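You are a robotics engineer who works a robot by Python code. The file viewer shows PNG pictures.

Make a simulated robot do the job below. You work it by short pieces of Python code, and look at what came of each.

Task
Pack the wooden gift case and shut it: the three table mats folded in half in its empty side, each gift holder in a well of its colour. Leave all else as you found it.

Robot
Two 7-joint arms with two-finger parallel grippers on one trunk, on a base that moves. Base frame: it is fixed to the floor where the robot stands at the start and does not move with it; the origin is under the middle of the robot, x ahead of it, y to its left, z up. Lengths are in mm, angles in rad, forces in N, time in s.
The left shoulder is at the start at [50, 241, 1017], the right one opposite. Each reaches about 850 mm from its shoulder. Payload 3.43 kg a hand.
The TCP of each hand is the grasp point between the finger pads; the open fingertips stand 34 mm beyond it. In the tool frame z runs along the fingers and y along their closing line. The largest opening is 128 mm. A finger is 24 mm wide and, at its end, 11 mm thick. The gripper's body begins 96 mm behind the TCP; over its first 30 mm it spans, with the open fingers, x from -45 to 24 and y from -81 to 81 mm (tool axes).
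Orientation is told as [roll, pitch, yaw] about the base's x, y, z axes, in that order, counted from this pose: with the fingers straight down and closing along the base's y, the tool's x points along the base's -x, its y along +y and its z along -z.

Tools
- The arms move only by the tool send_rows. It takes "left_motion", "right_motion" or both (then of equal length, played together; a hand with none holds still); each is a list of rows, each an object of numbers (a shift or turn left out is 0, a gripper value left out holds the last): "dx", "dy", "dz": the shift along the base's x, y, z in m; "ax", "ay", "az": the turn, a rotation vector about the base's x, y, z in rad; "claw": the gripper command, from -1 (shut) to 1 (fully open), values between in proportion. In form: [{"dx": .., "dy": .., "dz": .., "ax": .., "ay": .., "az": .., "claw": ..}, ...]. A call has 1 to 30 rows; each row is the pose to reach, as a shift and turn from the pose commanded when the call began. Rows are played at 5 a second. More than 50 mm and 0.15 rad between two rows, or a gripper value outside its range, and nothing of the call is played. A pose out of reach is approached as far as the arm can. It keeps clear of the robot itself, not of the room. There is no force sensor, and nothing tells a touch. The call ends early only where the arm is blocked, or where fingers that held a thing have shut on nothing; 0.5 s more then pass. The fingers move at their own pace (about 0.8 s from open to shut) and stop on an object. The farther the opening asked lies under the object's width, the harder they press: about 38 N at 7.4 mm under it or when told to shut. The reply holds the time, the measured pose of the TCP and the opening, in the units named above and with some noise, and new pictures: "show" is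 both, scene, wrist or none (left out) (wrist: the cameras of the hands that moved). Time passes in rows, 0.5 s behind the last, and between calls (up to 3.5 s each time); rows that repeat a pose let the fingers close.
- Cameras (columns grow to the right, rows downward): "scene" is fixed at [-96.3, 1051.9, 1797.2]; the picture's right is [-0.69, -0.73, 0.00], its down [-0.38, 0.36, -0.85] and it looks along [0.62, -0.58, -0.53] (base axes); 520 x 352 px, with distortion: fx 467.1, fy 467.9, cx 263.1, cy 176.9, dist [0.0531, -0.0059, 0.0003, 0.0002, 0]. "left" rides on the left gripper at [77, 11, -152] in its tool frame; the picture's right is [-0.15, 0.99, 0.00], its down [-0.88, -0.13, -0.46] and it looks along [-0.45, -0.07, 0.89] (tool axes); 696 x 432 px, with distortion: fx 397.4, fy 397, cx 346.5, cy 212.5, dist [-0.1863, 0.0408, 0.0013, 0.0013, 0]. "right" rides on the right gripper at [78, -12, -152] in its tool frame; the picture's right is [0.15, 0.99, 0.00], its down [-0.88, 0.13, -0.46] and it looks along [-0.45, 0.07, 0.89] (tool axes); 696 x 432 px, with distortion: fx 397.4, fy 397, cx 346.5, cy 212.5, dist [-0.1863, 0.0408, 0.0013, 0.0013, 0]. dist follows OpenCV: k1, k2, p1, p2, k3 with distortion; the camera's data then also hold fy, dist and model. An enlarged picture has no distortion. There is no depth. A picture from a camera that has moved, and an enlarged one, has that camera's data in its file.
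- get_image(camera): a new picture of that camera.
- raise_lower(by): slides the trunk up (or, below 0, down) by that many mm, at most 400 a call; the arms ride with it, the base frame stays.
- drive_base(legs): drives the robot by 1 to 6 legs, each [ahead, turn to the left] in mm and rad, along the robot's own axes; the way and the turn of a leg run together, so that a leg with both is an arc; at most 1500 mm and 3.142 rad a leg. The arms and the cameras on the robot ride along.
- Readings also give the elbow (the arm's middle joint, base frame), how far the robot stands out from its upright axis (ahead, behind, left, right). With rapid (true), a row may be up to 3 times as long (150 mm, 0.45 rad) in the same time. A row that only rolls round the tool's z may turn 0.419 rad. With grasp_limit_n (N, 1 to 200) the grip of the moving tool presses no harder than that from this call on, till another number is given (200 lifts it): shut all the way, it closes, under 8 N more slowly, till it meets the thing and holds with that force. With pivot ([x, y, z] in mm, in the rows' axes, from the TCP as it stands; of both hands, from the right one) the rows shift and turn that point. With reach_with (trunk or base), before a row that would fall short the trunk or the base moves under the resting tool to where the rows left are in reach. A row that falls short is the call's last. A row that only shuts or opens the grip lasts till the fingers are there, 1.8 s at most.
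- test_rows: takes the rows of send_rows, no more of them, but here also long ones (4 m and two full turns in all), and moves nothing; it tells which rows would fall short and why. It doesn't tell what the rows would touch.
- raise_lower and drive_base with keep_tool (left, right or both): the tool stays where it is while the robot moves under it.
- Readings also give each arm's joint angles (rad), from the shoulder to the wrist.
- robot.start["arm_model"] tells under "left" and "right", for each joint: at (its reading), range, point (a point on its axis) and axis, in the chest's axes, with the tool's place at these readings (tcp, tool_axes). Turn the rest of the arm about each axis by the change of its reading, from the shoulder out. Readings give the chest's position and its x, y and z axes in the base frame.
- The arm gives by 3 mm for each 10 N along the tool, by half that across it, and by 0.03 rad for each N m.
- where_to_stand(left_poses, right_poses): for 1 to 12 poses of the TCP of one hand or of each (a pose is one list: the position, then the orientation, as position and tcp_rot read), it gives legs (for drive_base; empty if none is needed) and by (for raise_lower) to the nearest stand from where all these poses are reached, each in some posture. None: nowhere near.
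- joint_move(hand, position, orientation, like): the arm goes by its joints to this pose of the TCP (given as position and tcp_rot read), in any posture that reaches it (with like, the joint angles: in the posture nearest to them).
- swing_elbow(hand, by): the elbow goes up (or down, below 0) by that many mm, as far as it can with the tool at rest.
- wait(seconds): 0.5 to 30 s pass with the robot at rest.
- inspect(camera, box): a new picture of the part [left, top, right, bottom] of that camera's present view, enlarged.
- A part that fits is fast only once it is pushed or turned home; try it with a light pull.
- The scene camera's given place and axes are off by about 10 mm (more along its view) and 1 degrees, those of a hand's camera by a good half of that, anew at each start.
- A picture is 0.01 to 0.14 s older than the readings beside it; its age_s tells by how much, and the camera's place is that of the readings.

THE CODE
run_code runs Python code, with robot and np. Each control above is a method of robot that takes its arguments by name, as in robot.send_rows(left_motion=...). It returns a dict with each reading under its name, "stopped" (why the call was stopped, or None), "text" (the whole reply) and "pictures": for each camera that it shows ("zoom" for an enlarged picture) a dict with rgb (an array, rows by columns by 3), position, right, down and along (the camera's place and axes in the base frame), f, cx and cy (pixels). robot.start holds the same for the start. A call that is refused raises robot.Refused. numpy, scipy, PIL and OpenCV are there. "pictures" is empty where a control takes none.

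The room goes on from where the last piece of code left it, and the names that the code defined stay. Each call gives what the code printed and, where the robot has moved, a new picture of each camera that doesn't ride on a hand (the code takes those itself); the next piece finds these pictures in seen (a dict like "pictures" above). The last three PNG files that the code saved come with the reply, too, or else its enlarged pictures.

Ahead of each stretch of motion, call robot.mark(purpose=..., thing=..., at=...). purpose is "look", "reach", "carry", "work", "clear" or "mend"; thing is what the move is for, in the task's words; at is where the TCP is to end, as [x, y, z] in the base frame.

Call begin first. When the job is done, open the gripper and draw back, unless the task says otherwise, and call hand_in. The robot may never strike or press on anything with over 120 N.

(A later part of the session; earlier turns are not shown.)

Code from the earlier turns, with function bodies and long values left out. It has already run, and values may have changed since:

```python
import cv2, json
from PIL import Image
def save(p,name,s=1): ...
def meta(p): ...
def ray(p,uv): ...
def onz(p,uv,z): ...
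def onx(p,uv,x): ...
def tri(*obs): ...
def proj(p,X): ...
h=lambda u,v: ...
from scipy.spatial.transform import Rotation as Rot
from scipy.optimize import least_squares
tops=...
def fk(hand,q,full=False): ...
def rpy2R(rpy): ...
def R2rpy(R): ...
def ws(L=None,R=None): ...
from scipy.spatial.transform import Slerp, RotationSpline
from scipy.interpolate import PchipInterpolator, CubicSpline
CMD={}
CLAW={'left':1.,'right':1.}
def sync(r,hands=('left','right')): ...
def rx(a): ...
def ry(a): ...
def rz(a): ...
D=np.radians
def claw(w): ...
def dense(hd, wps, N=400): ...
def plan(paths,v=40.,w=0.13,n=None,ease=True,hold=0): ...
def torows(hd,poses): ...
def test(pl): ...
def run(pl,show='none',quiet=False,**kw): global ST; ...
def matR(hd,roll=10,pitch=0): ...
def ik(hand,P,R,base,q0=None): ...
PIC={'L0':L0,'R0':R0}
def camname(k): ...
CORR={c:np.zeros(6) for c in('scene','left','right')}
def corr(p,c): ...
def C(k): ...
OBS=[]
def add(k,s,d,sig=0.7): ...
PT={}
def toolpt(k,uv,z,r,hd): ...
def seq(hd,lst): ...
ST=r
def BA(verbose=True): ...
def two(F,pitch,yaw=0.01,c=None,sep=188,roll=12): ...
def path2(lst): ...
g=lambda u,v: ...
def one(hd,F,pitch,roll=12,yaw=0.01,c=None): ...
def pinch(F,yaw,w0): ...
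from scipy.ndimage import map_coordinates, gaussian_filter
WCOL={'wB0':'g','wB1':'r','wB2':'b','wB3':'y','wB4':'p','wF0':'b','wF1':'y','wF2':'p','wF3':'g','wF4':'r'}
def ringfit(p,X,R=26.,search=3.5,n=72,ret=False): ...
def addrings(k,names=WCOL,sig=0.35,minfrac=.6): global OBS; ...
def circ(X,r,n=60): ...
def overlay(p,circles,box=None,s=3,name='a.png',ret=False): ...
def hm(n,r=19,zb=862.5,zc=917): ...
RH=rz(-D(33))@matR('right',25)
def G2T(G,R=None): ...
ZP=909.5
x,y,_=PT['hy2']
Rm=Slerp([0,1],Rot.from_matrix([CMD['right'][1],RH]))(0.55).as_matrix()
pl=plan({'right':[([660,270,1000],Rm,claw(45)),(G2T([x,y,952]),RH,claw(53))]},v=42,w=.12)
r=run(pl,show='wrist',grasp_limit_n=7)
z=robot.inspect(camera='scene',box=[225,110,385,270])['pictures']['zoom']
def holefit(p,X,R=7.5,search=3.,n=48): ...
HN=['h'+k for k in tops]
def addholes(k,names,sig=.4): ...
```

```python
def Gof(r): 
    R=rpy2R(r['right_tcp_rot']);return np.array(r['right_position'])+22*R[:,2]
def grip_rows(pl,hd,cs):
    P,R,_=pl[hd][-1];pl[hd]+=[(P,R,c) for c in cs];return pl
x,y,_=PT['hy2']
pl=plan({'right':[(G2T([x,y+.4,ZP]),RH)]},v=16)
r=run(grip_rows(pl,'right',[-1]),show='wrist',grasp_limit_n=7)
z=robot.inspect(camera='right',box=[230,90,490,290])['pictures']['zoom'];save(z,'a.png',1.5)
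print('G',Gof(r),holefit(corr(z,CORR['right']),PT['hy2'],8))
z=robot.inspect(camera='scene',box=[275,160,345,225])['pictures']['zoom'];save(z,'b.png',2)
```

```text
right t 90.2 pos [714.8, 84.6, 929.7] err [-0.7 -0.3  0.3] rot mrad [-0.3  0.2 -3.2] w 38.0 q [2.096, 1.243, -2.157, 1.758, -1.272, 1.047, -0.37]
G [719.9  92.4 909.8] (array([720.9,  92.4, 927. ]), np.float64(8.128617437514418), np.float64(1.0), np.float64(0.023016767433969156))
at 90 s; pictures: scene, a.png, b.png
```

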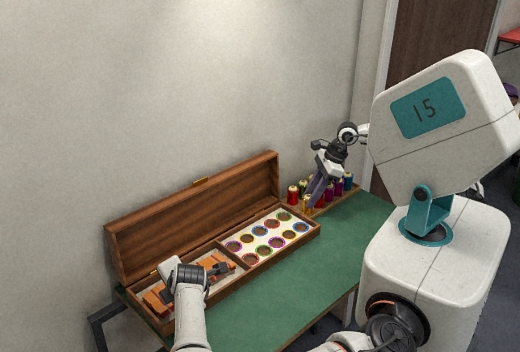

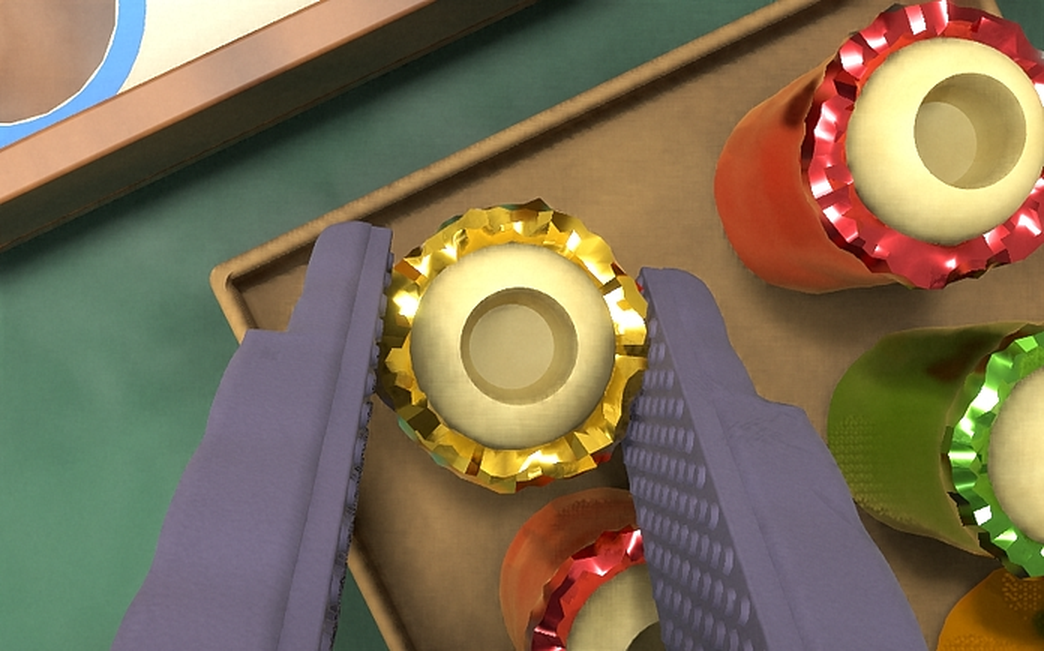

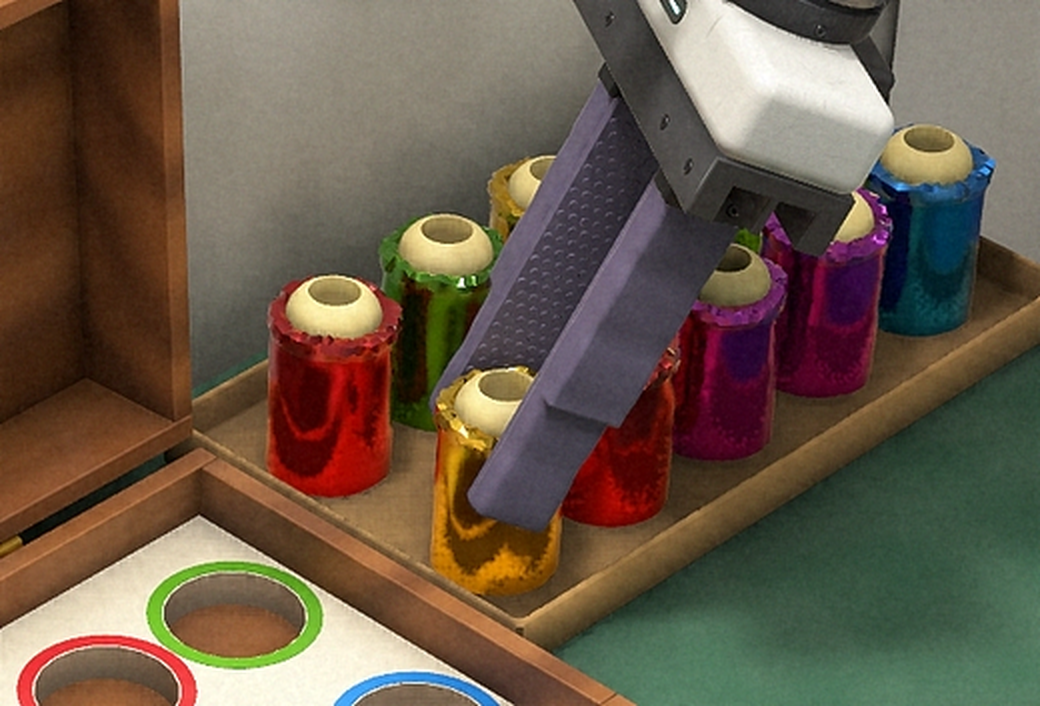

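```python
def inhand(well=None,name='a.png'):
    z=robot.inspect(camera='right',box=[200,60,520,300])['pictures']['zoom'];p=corr(z,CORR['right'])
    G=Gof(ST);f=holefit(p,G+[0.7,0,17.4],8);out=dict(G=G,top=f[0],R=f[1]);offs=[]
    for n in WCOL:
        if np.linalg.norm(PT[n][:2]-G[:2])<110:
            q=ringfit(p,PT[n])
            if q and q[2]>.55: offs.append(q[0][:2]-PT[n][:2])
    out['ringoff']=np.mean(offs,0) if offs else np.zeros(2);out['nr']=len(offs)
    if well: out['need']=PT[well][:2]+out['ringoff']-f[0][:2]
    save(z,name,1.5);return out
wx,wy,_=PT['wB3']
robot.mark(purpose='carry',thing='yellow gift holder',at=G2T([wx,wy,912]).tolist())
pl=plan({'right':[(G2T([x,y+.4,940]),RH),(G2T([x+3,y+45,968]),RH),(G2T([wx-3,wy-50,968]),RH),(G2T([wx-.7,wy+.3,934]),RH)]},v=36)
print(len(pl['right']),test(pl))
r=run(pl)
print(inhand('wB3'))
z=robot.inspect(camera='scene',box=[215,195,295,265])['pictures']['zoom'];save(z,'b.png',2);PIC['S_t']=z
```

```text
10 every row is in reach
right t 92.7 pos [734.9, 335.1, 953.5] err [ 0.2  0.  -0.4] rot mrad [-1.1  0.7 -3.2] w 38.0 q [1.998, 0.548, -2.061, 1.56, -1.248, 0.904, 0.122]
{'G': array([740. , 342.9, 933.5]), 'top': array([740.9, 342.8, 950.9]), 'R': np.float64(8.119832348745671), 'ringoff': array([ 0.3, -0.2]), 'nr': 3, 'need': array([-0.2, -0.4])}
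at 93 s; pictures: scene, a.png, b.png
```

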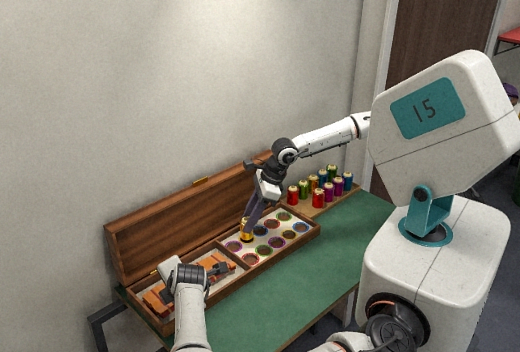

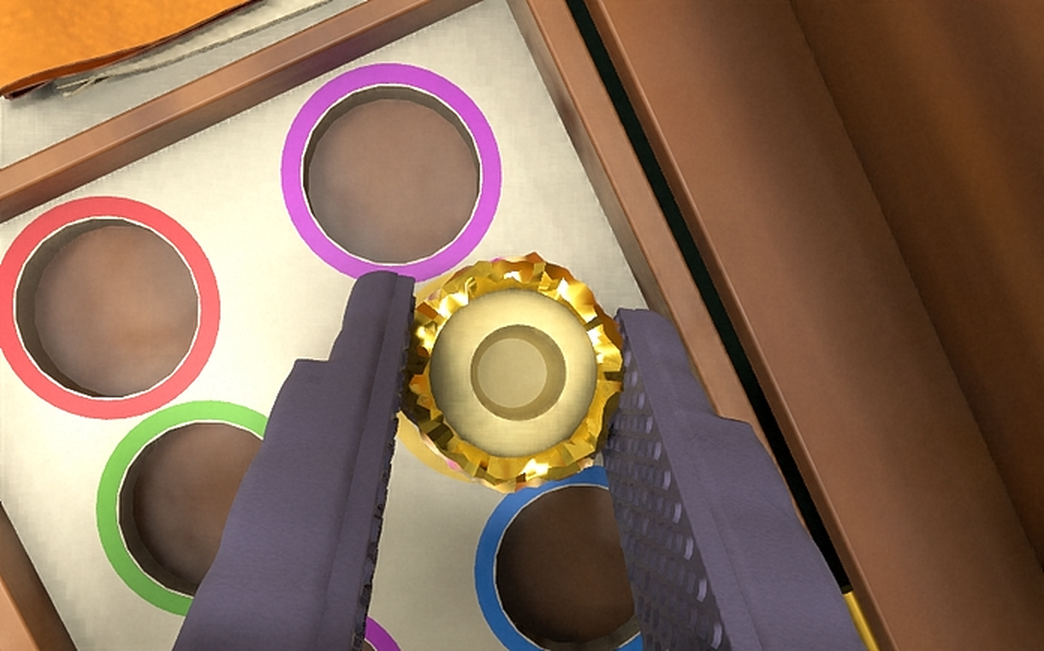

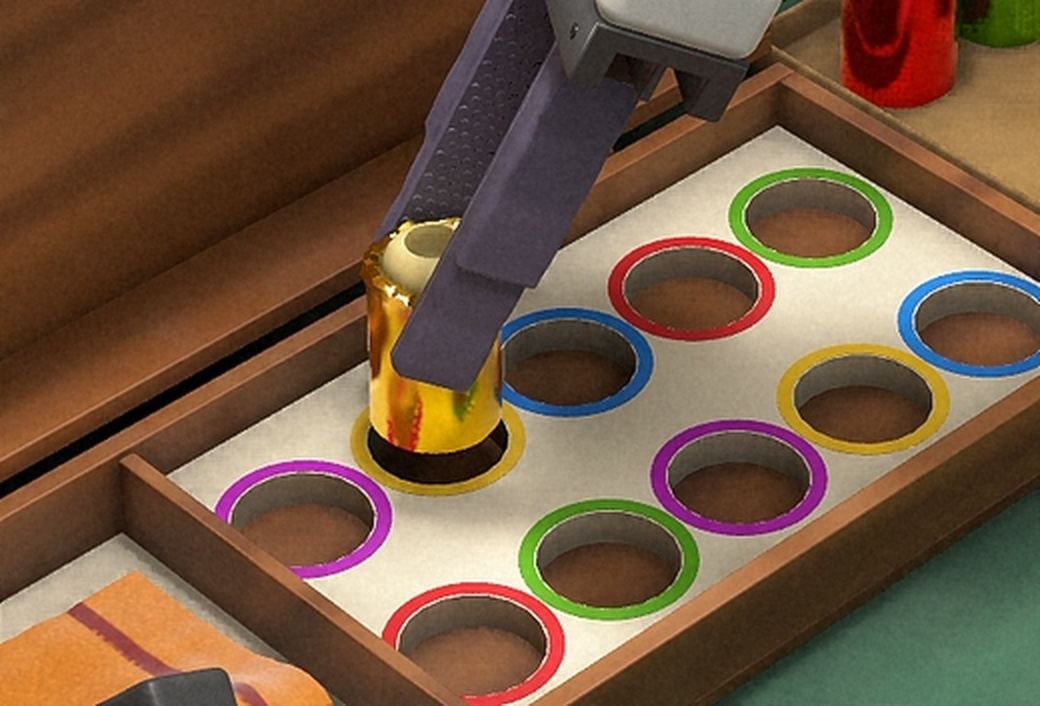

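```python
pl=plan({'right':[(G2T([wx-.9,wy-.1,911.8]),RH)]},v=11)
r=run(pl)
print(inhand('wB3'))
z=robot.inspect(camera='scene',box=[215,195,295,265])['pictures']['zoom'];save(z,'b.png',2)
```

```text
right t 93.8 pos [734.7, 334.2, 931.7] err [ 0.2 -0.5 -0. ] rot mrad [-0.3  0.2 -3.2] w 38.0 q [1.965, 0.55, -2.079, 1.571, -1.285, 0.86, 0.138]
{'G': array([739.8, 342. , 911.8]), 'top': array([740.8, 342. , 929.2]), 'R': np.float64(8.125204816120526), 'ringoff': array([ 0.4, -0.3]), 'nr': 3, 'need': array([0.1, 0.4])}
at 94 s; pictures: scene, a.png, b.png
```

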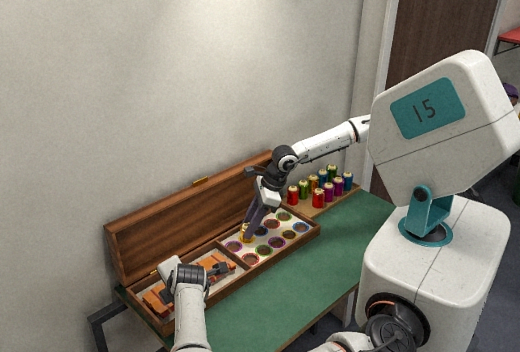

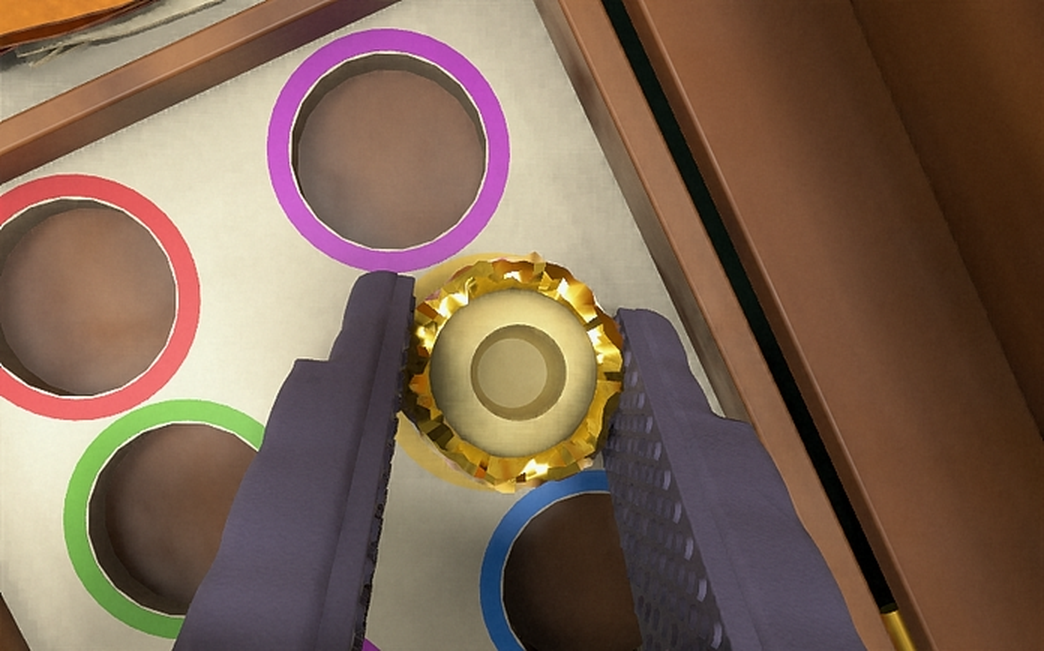

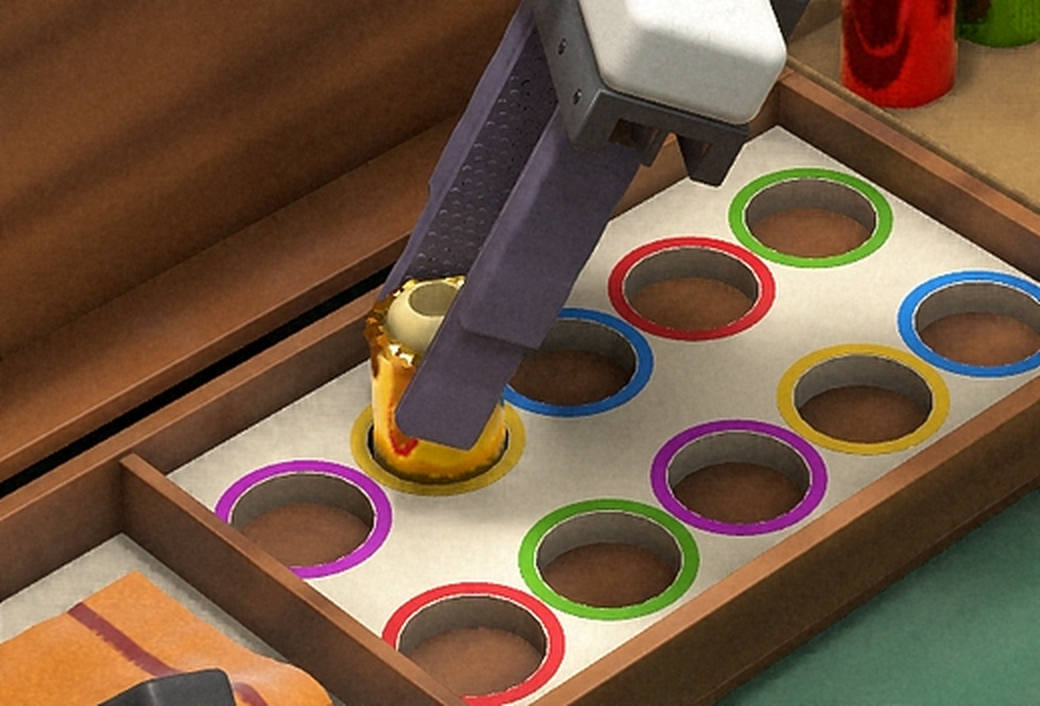

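```python
def hpath(Gs,cs=None,vmax=46,vmin=11,slow0=25,slow1=40):
    # smooth path of the grasp point; slow near both ends
    P=np.array([CMD['right'][0]]+[G2T(g) for g in Gs]);s=np.r_[0,np.cumsum(np.linalg.norm(np.diff(P,axis=0),axis=1))]
    f=PchipInterpolator(s,P);u=np.linspace(0,s[-1],800);Q=f(u);L=np.r_[0,np.cumsum(np.linalg.norm(np.diff(Q,axis=0),axis=1))]
    v=np.minimum(vmax,np.minimum(vmin+(vmax-vmin)*L/(slow0*2.5),0.7*vmin+(vmax-vmin)*(L[-1]-L)/(slow1*2.5)))
    T=np.r_[0,np.cumsum(np.diff(L)/v[1:])];n=int(np.ceil(T[-1]));uu=np.interp(np.arange(1,n+1)*T[-1]/n,T,u)
    return {'right':[(f(x),RH,CLAW['right'] if cs is None else cs) for x in uu]}
OPEN=claw(52)
def release(n):
    G=CMD['right'][0]+22*RH[:,2]
    robot.mark(purpose='clear',thing=n,at=G2T([G[0],G[1],955]).tolist())
    P=CMD['right'][0];run({'right':[(P,RH,OPEN)]},quiet=True)
NAME=dict(y='yellow',r='red',g='green',b='blue',p='purple')
def pick(hn):
    G=CMD['right'][0]+22*RH[:,2];x,y,_=PT[hn];x+=0.1;y+=.3
    robot.mark(purpose='reach',thing=NAME[hn[1]]+' gift holder',at=G2T([x,y,ZP]).tolist())
    # pass the lid's end wall (y 150) at x<=745
    xm=min(G[0],742) if x>750 else (G[0]+x)/2
    Gs=[[G[0],G[1],944],[G[0]+(xm-G[0])*.15,G[1]-25,966]]
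    if x>750: Gs+=[[xm,min(135,G[1]-45),968]]
    Gs+=[[x-(10 if x>750 else 0),y+(12 if y>80 else 22),966],[x,y,946],[x,y,ZP]]
    pl=hpath(Gs,OPEN);r=run(pl,quiet=True)
    G=Gof(r);z=robot.inspect(camera='right',box=[230,90,490,290])['pictures']['zoom'];f=holefit(corr(z,CORR['right']),PT[hn],8)
    print(hn,'rows',len(pl['right']),'G',G,'top-G',f[0]-G,'R %.2f'%f[1]);save(z,'c.png',1.5)
    return f[0]-G
def close():
    r=run({'right':[(CMD['right'][0],RH,-1)]},quiet=True,grasp_limit_n=7);print('width',r['right_grip_width'])
release('yellow gift holder')
print(inhand('wB3'))
d=pick('hp1')
z=robot.inspect(camera='scene',box=[215,150,365,275])['pictures']['zoom'];save(z,'b.png',2)
```

```text
{'G': array([739.7, 341.9, 911.7]), 'top': array([740.7, 341.8, 929.1]), 'R': np.float64(8.12572330343148), 'ringoff': array([ 0.4, -0.3]), 'nr': 2, 'need': array([0.2, 0.5])}
hp1 rows 14 G [721.7 -10.2 908.9] top-G [ 0.3  0.4 18.2] R 8.13
at 98 s; pictures: scene, a.png, c.png, b.png
```

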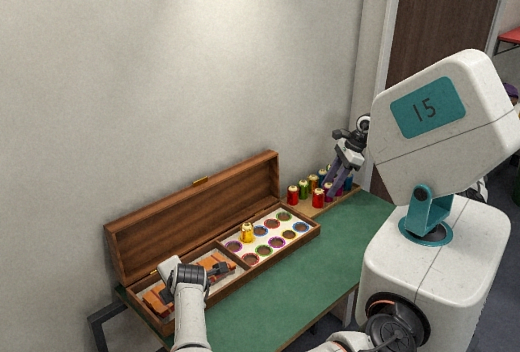

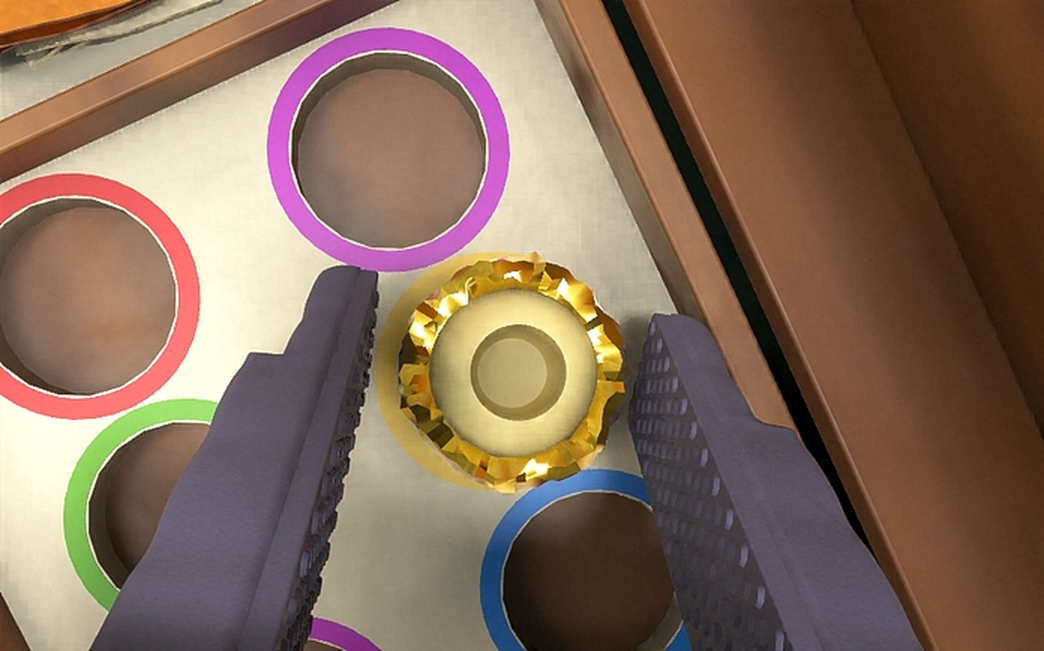

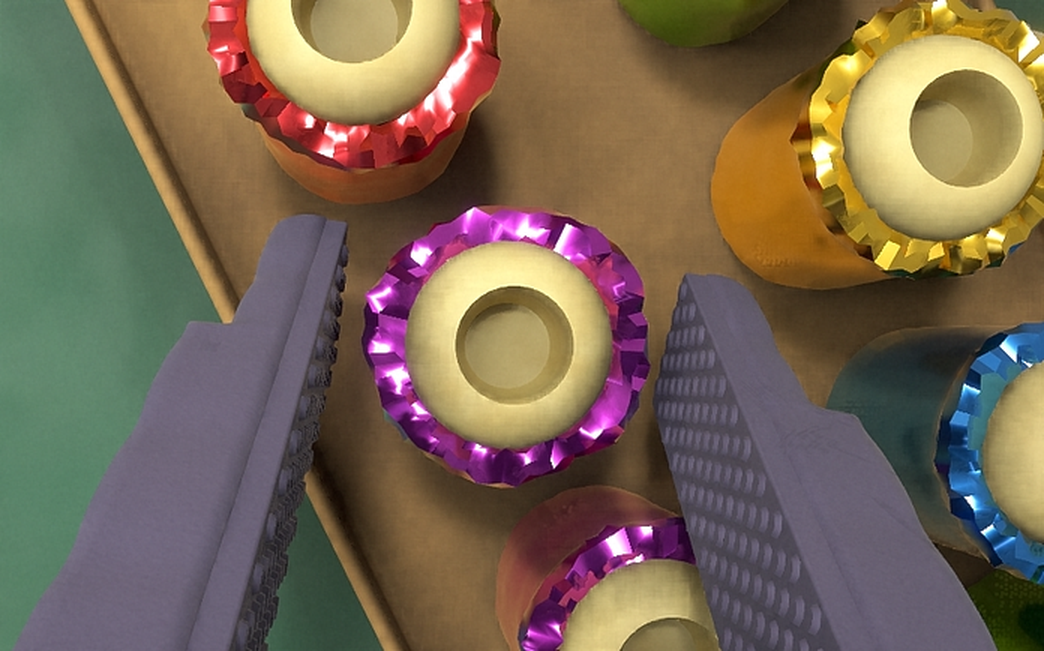

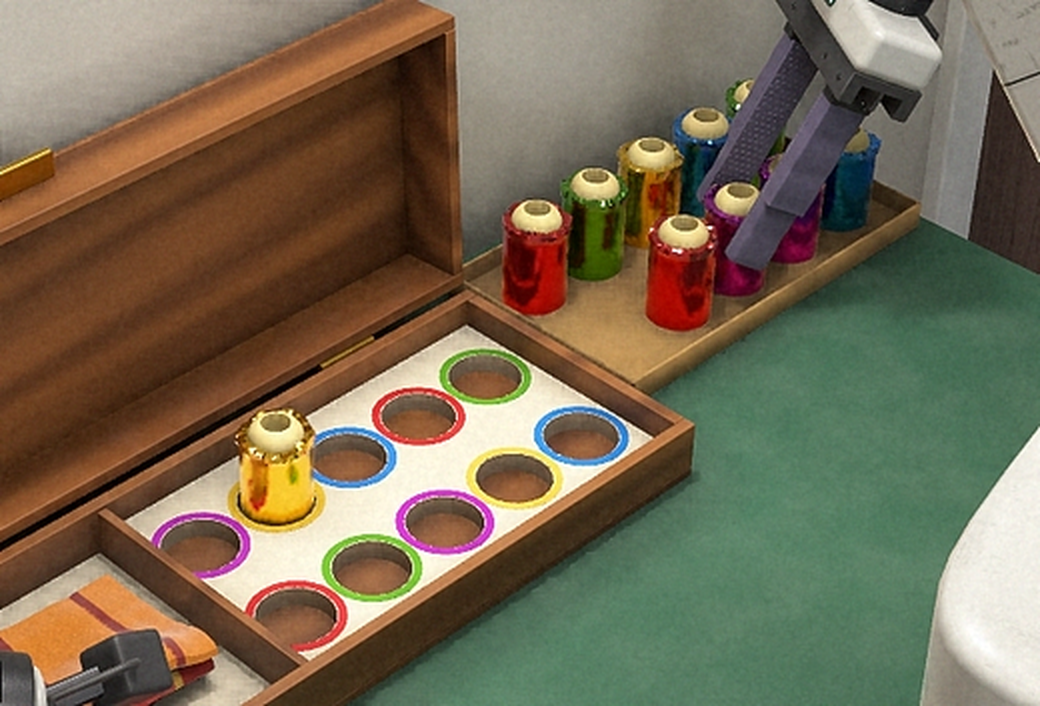

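```python
PLACED=['wB3']
def carry(hn,wn,zt=992):
    G=CMD['right'][0]+22*RH[:,2];x,y=G[:2]
    z=robot.inspect(camera='right',box=[230,90,490,290])['pictures']['zoom'];Gm=Gof(ST);f=holefit(corr(z,CORR['right']),PT[hn],8);off=f[0]-Gm
    wx,wy,_=PT[wn]+[.35-off[0],-.2-off[1]+.3,0]
    robot.mark(purpose='carry',thing=NAME[hn[1]]+' gift holder',at=G2T([wx,wy,912]).tolist())
    Gs=[[x,y,zt-16]]
    if x>750 and y>60: Gs+=[[x-35,y+5,zt]]
    elif x>750: Gs+=[[x-14,y+22,zt],[min(wx+10,742),min(wy-45,115),zt]]
    else: Gs+=[[x+(wx-x)*.1,y+28,zt]]
    Gs+=[[wx+(min(x,742)-wx)*.08,wy-26,zt],[wx,wy,zt-16],[wx,wy,934]]
    pl=hpath(Gs);r=run(pl,quiet=True)
    o=inhand(wn);print(wn,'rows',len(pl['right']),'off',off,'w',r['right_grip_width'],o);return o
def insert(wn,o):
    G=CMD['right'][0]+22*RH[:,2];G=G+[*o['need'],0];G[2]=911.6
    r=run(plan({'right':[(G2T(G),RH)]},v=11),quiet=True);e=Gof(r)-G
    o=inhand(wn);print('in: err',e,'need',o['need'],'R %.2f'%o['R']);return e,o
close()
o=carry('hp1','wB4')
z=robot.inspect(camera='scene',box=[205,195,285,265])['pictures']['zoom'];save(z,'b.png',2)
```

```text
width 37.8
wB4 rows 16 off [ 0.9 -0.1 17.3] w 37.8 {'G': array([739.4, 395.4, 933.6]), 'top': array([740.4, 395.5, 951. ]), 'R': np.float64(8.11671183291151), 'ringoff': array([ 0.5, -0.2]), 'nr': 1, 'need': array([ 0.1, -0.2])}
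at 102 s; pictures: scene, a.png, b.png
```

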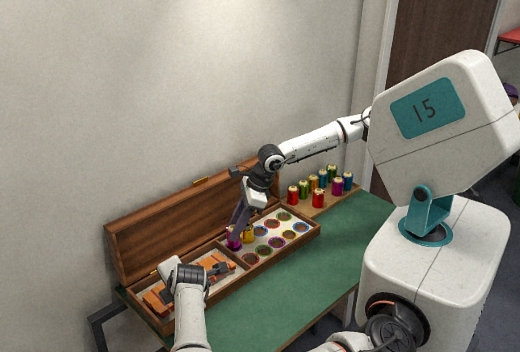

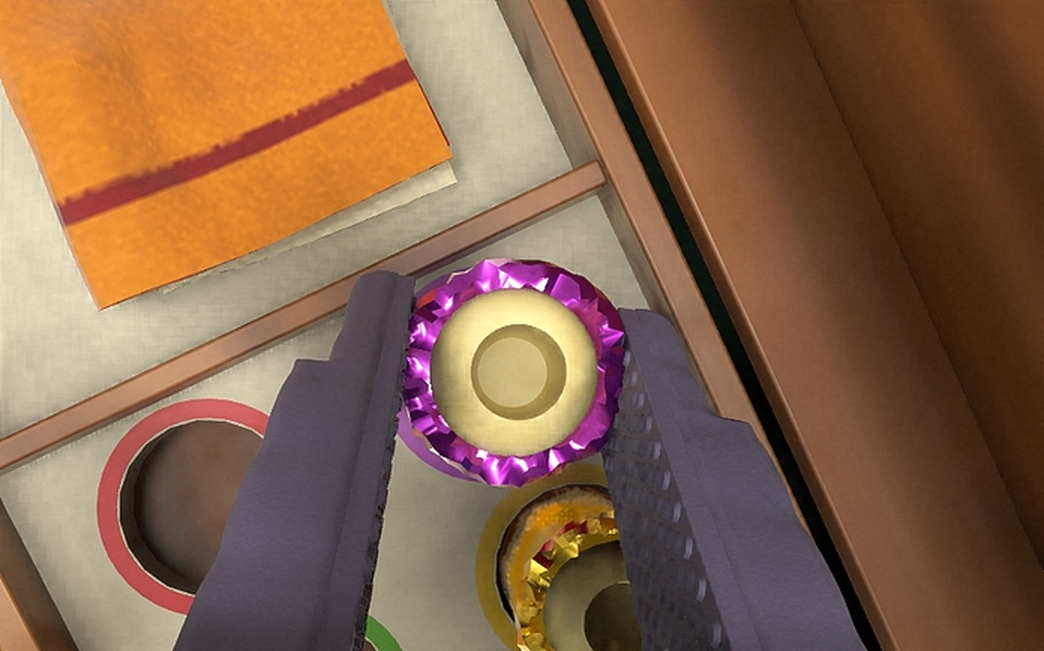

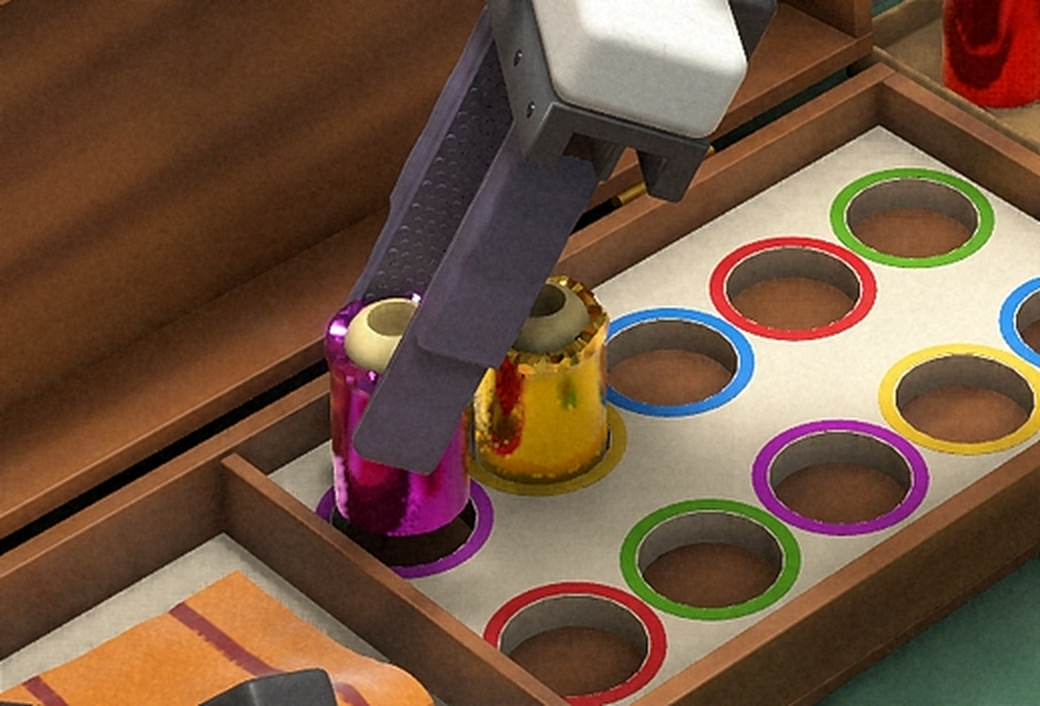

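```python
e,o2=insert('wB4',o)
if abs(e[2])<1.2 and abs(o2['R']-8.12)<.1:
    release('purple gift holder');PLACED.append('wB4')
    d=pick('hb2')
z=robot.inspect(camera='scene',box=[215,150,365,275])['pictures']['zoom'];save(z,'b.png',2)
```

```text
in: err [-0.2 -0.1  0.1] need [ 0.1 -0.1] R 8.12
hb2 rows 17 G [ 722.4 -111.9  909.1] top-G [ 0.4  0.1 18.1] R 8.13
at 108 s; pictures: scene, a.png, c.png, b.png
```

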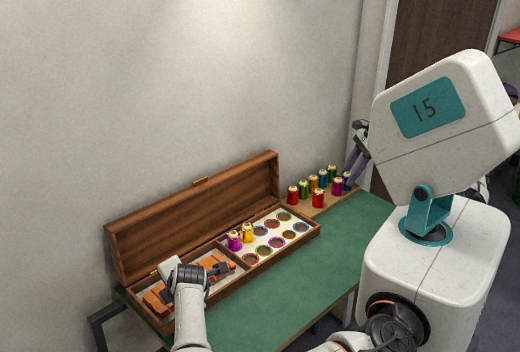

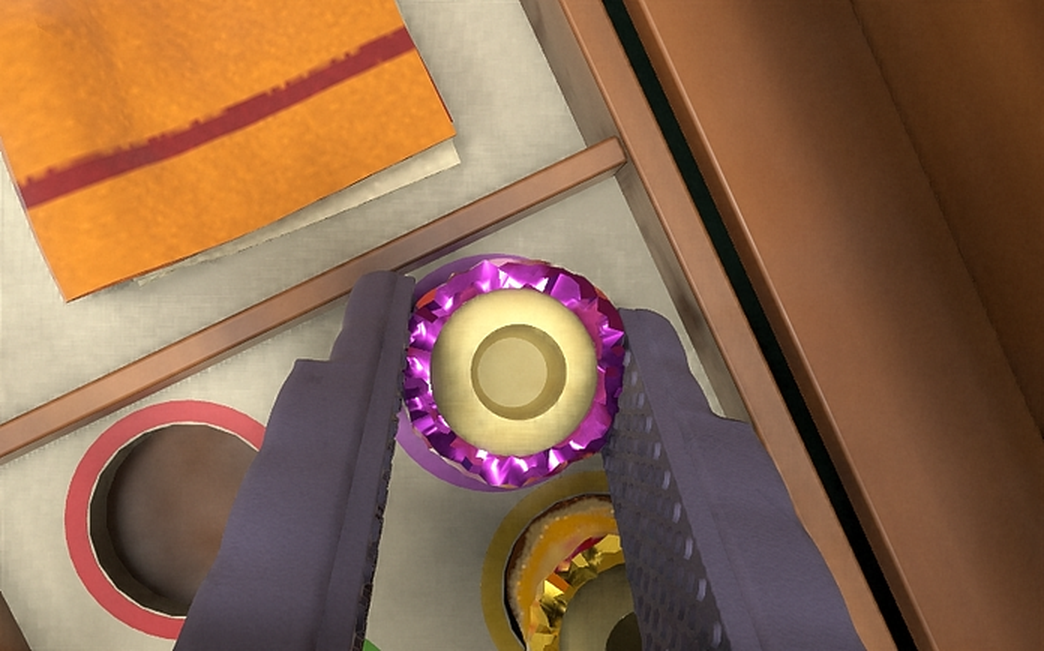

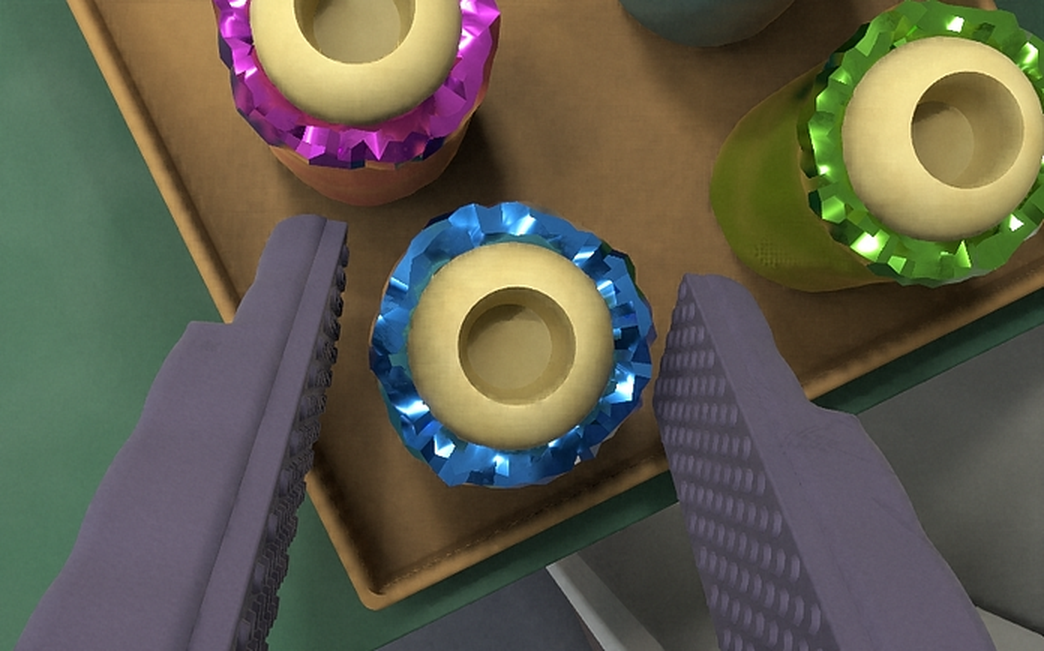

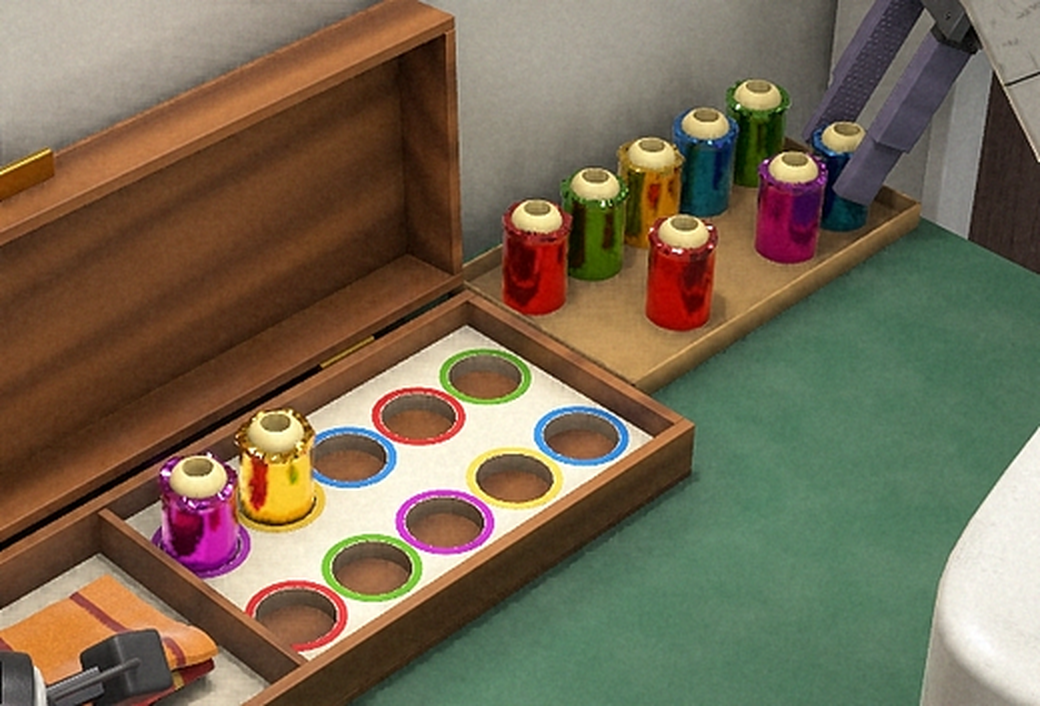

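```python
def place(hn,wn,zt=992):
    G=CMD['right'][0]+22*RH[:,2];x,y=G[:2]
    z=robot.inspect(camera='right',box=[230,90,490,290])['pictures']['zoom'];Gm=Gof(ST);f=holefit(corr(z,CORR['right']),PT[hn],8);off=f[0]-Gm
    assert 36.5<ST['right_grip_width']<39.5 and np.linalg.norm(off[:2])<2.5,(ST['right_grip_width'],off)
    wx,wy,_=PT[wn]+[.35-off[0],-.2-off[1]+.25,0]
    robot.mark(purpose='carry',thing=NAME[hn[1]]+' gift holder',at=G2T([wx,wy,912]).tolist())
    Gs=[[x,y,zt-16]]
    if x>750 and y>20: Gs+=[[x-25,y+8,zt],[min(wx+20,743),min(wy-40,125),zt]]
    elif x>750: Gs+=[[x-12,y+24,zt],[min(wx+30,742),min(wy-55,110),zt]]
    else: Gs+=[[x+(wx-x)*.1,y+28,zt]]
    Gs+=[[wx+(min(x,742)-wx)*.08,wy-22,zt-1],[wx,wy,zt-16],[wx,wy,911.6]]
    pl=hpath(Gs,slow1=60);r=run(pl,quiet=True);e=Gof(r)-[wx,wy,911.6]
    o=inhand(wn);print(hn,'->',wn,'rows',len(pl['right']),'off',off,'w',r['right_grip_width'],'err',e,'need',o['need'],'R %.2f'%o['R'],'nr',o['nr'])
    ok=abs(e[2])<1.2 and abs(o['R']-8.12)<.1 and not r['stopped']
    assert ok
    release(NAME[hn[1]]+' gift holder');PLACED.append(wn)
def cycle(hn,wn,zt=992):
    d=pick(hn);assert np.linalg.norm(d[:2])<2.5
    close();place(hn,wn,zt)
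close();place('hb2','wB2')
cycle('hr2','wB1',zt=968)
z=robot.inspect(camera='scene',box=[215,150,365,275])['pictures']['zoom'];save(z,'b.png',2)
```

```text
width 38.2
hb2 -> wB2 rows 18 off [ 0.8 -0.1 18.2] w 38.0 err [-0.2 -0.4 -0.1] need [0.1 0. ] R 8.15 nr 2
hr2 rows 12 G [720.7  41.1 909.1] top-G [ 0.9  0.  18. ] R 8.13
width 38.0
hr2 -> wB1 rows 12 off [ 1.1 -0.1 18. ] w 38.0 err [-0.   0.  -0.4] need [ 0.  -0.4] R 8.16 nr 3
at 122 s; pictures: scene, c.png, a.png, b.png
```

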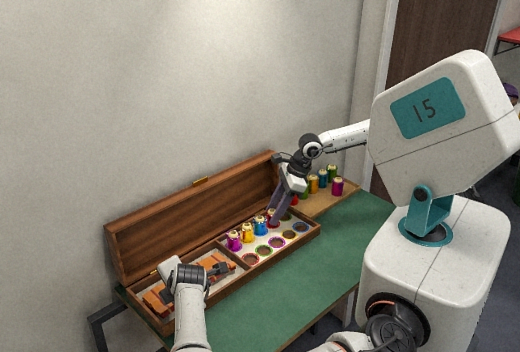

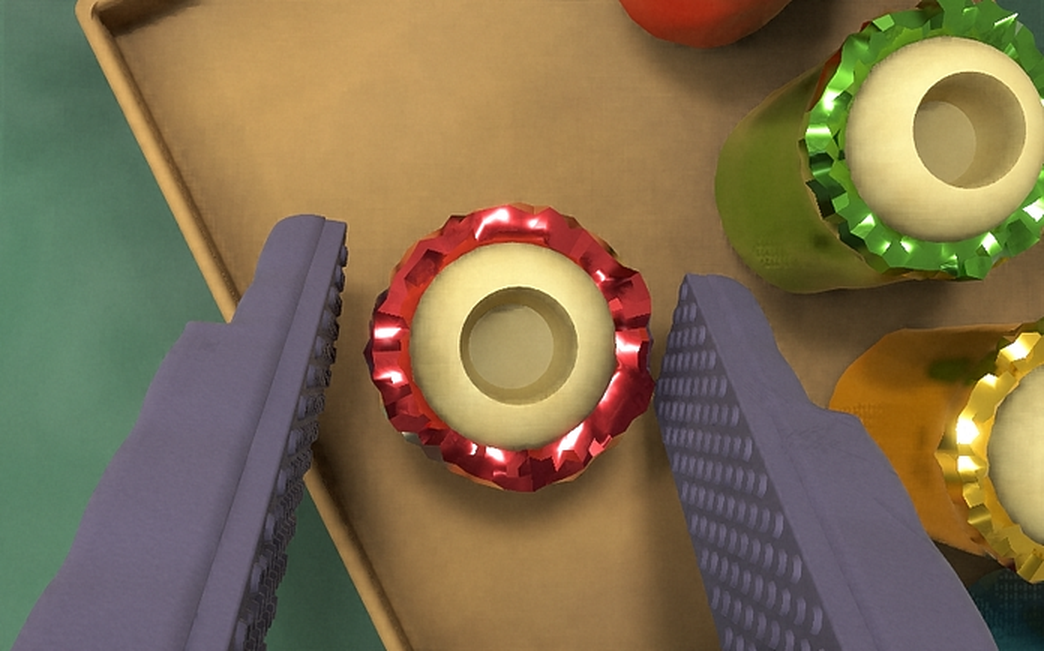

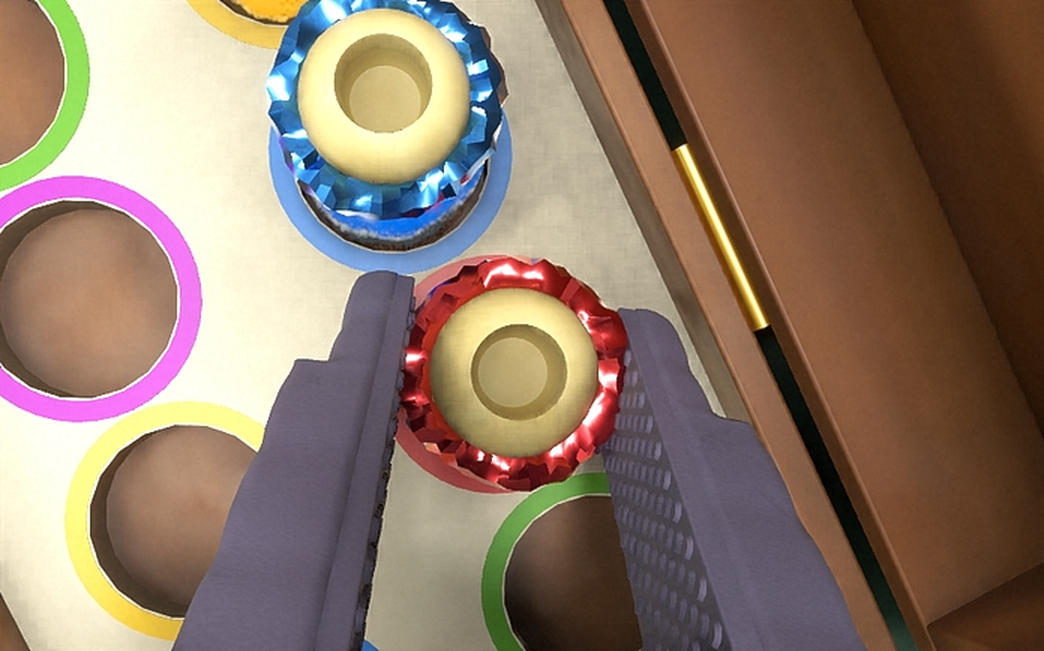

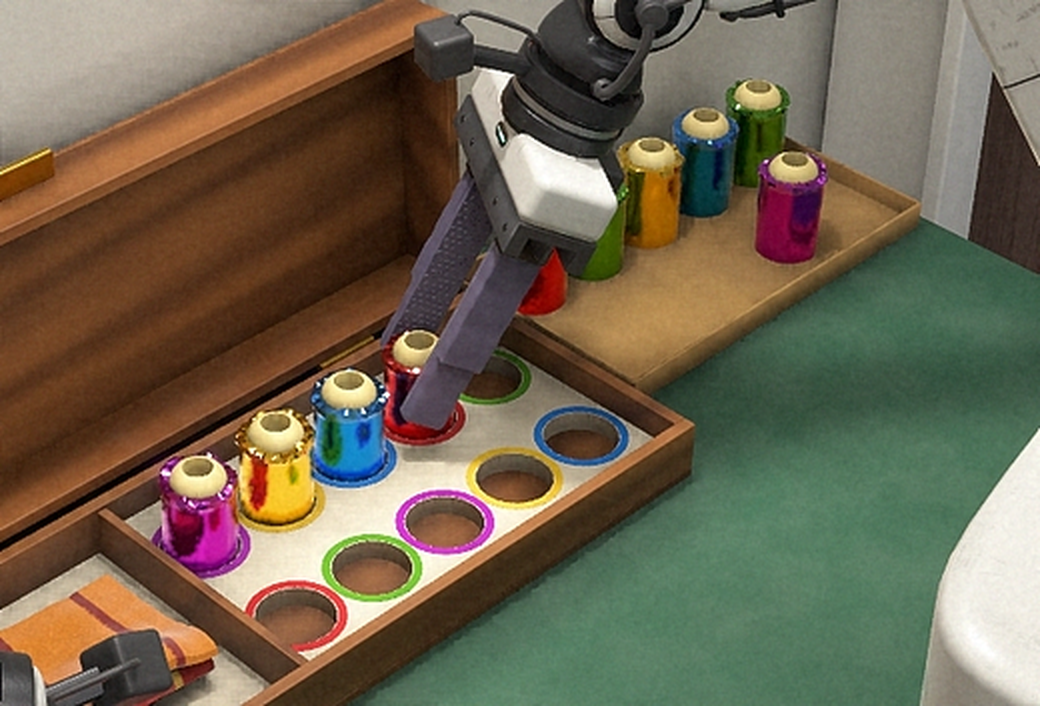

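```python
p=C('R12')
print('table back edge',[onz(p,g(*q),860) for q in [(706,70),(800,270),(885,530)]])
p=C('S_holders');print('scene table edge',[onz(p,h(*q),860) for q in [(100,428),(150,400),(858,363)]])
p=C('S_case');print('table back-left',onz(p,h(119,383),860))
p=C('S_lid')
for n,q in dict(rim_top_R=(934,62),out_top_R=(889,42),rim_bot_R=(941,281)).items():
    o_,d_=ray(p,h(*q));print(n,o_+d_*(147.5-o_[1])/d_[1])
print('lid corner',tri((C('R12'),g(629,96)),(p,h(941,283))))
save(PIC['R3'],'a.png',1.5)
z=robot.inspect(camera='scene',box=[250,60,430,230])['pictures']['zoom'];save(z,'b.png',2);PIC['S_w']=z
z=robot.get_image(camera='right')['pictures']['right'];save(z,'c.png',1.5);PIC['R13']=z
```

```text
table back edge [array([853.8, 153.4, 860. ]), array([855.9,  42.2, 860. ]), array([ 850.3, -112. ,  860. ])]
scene table edge [array([851.2,  89.6, 860. ]), array([851.6,  62.8, 860. ]), array([ 686.6, -152.3,  860. ])]
table back-left [844.9 725.7 860. ]
rim_top_R [ 809.3  147.5 1068.9]
out_top_R [ 852.6  147.5 1066.5]
rim_bot_R [797.5 147.5 897.8]
lid corner (array([796.8, 148.3, 896.9]), [0.0, 0.0])
at 122 s; pictures: a.png, b.png, c.png
```

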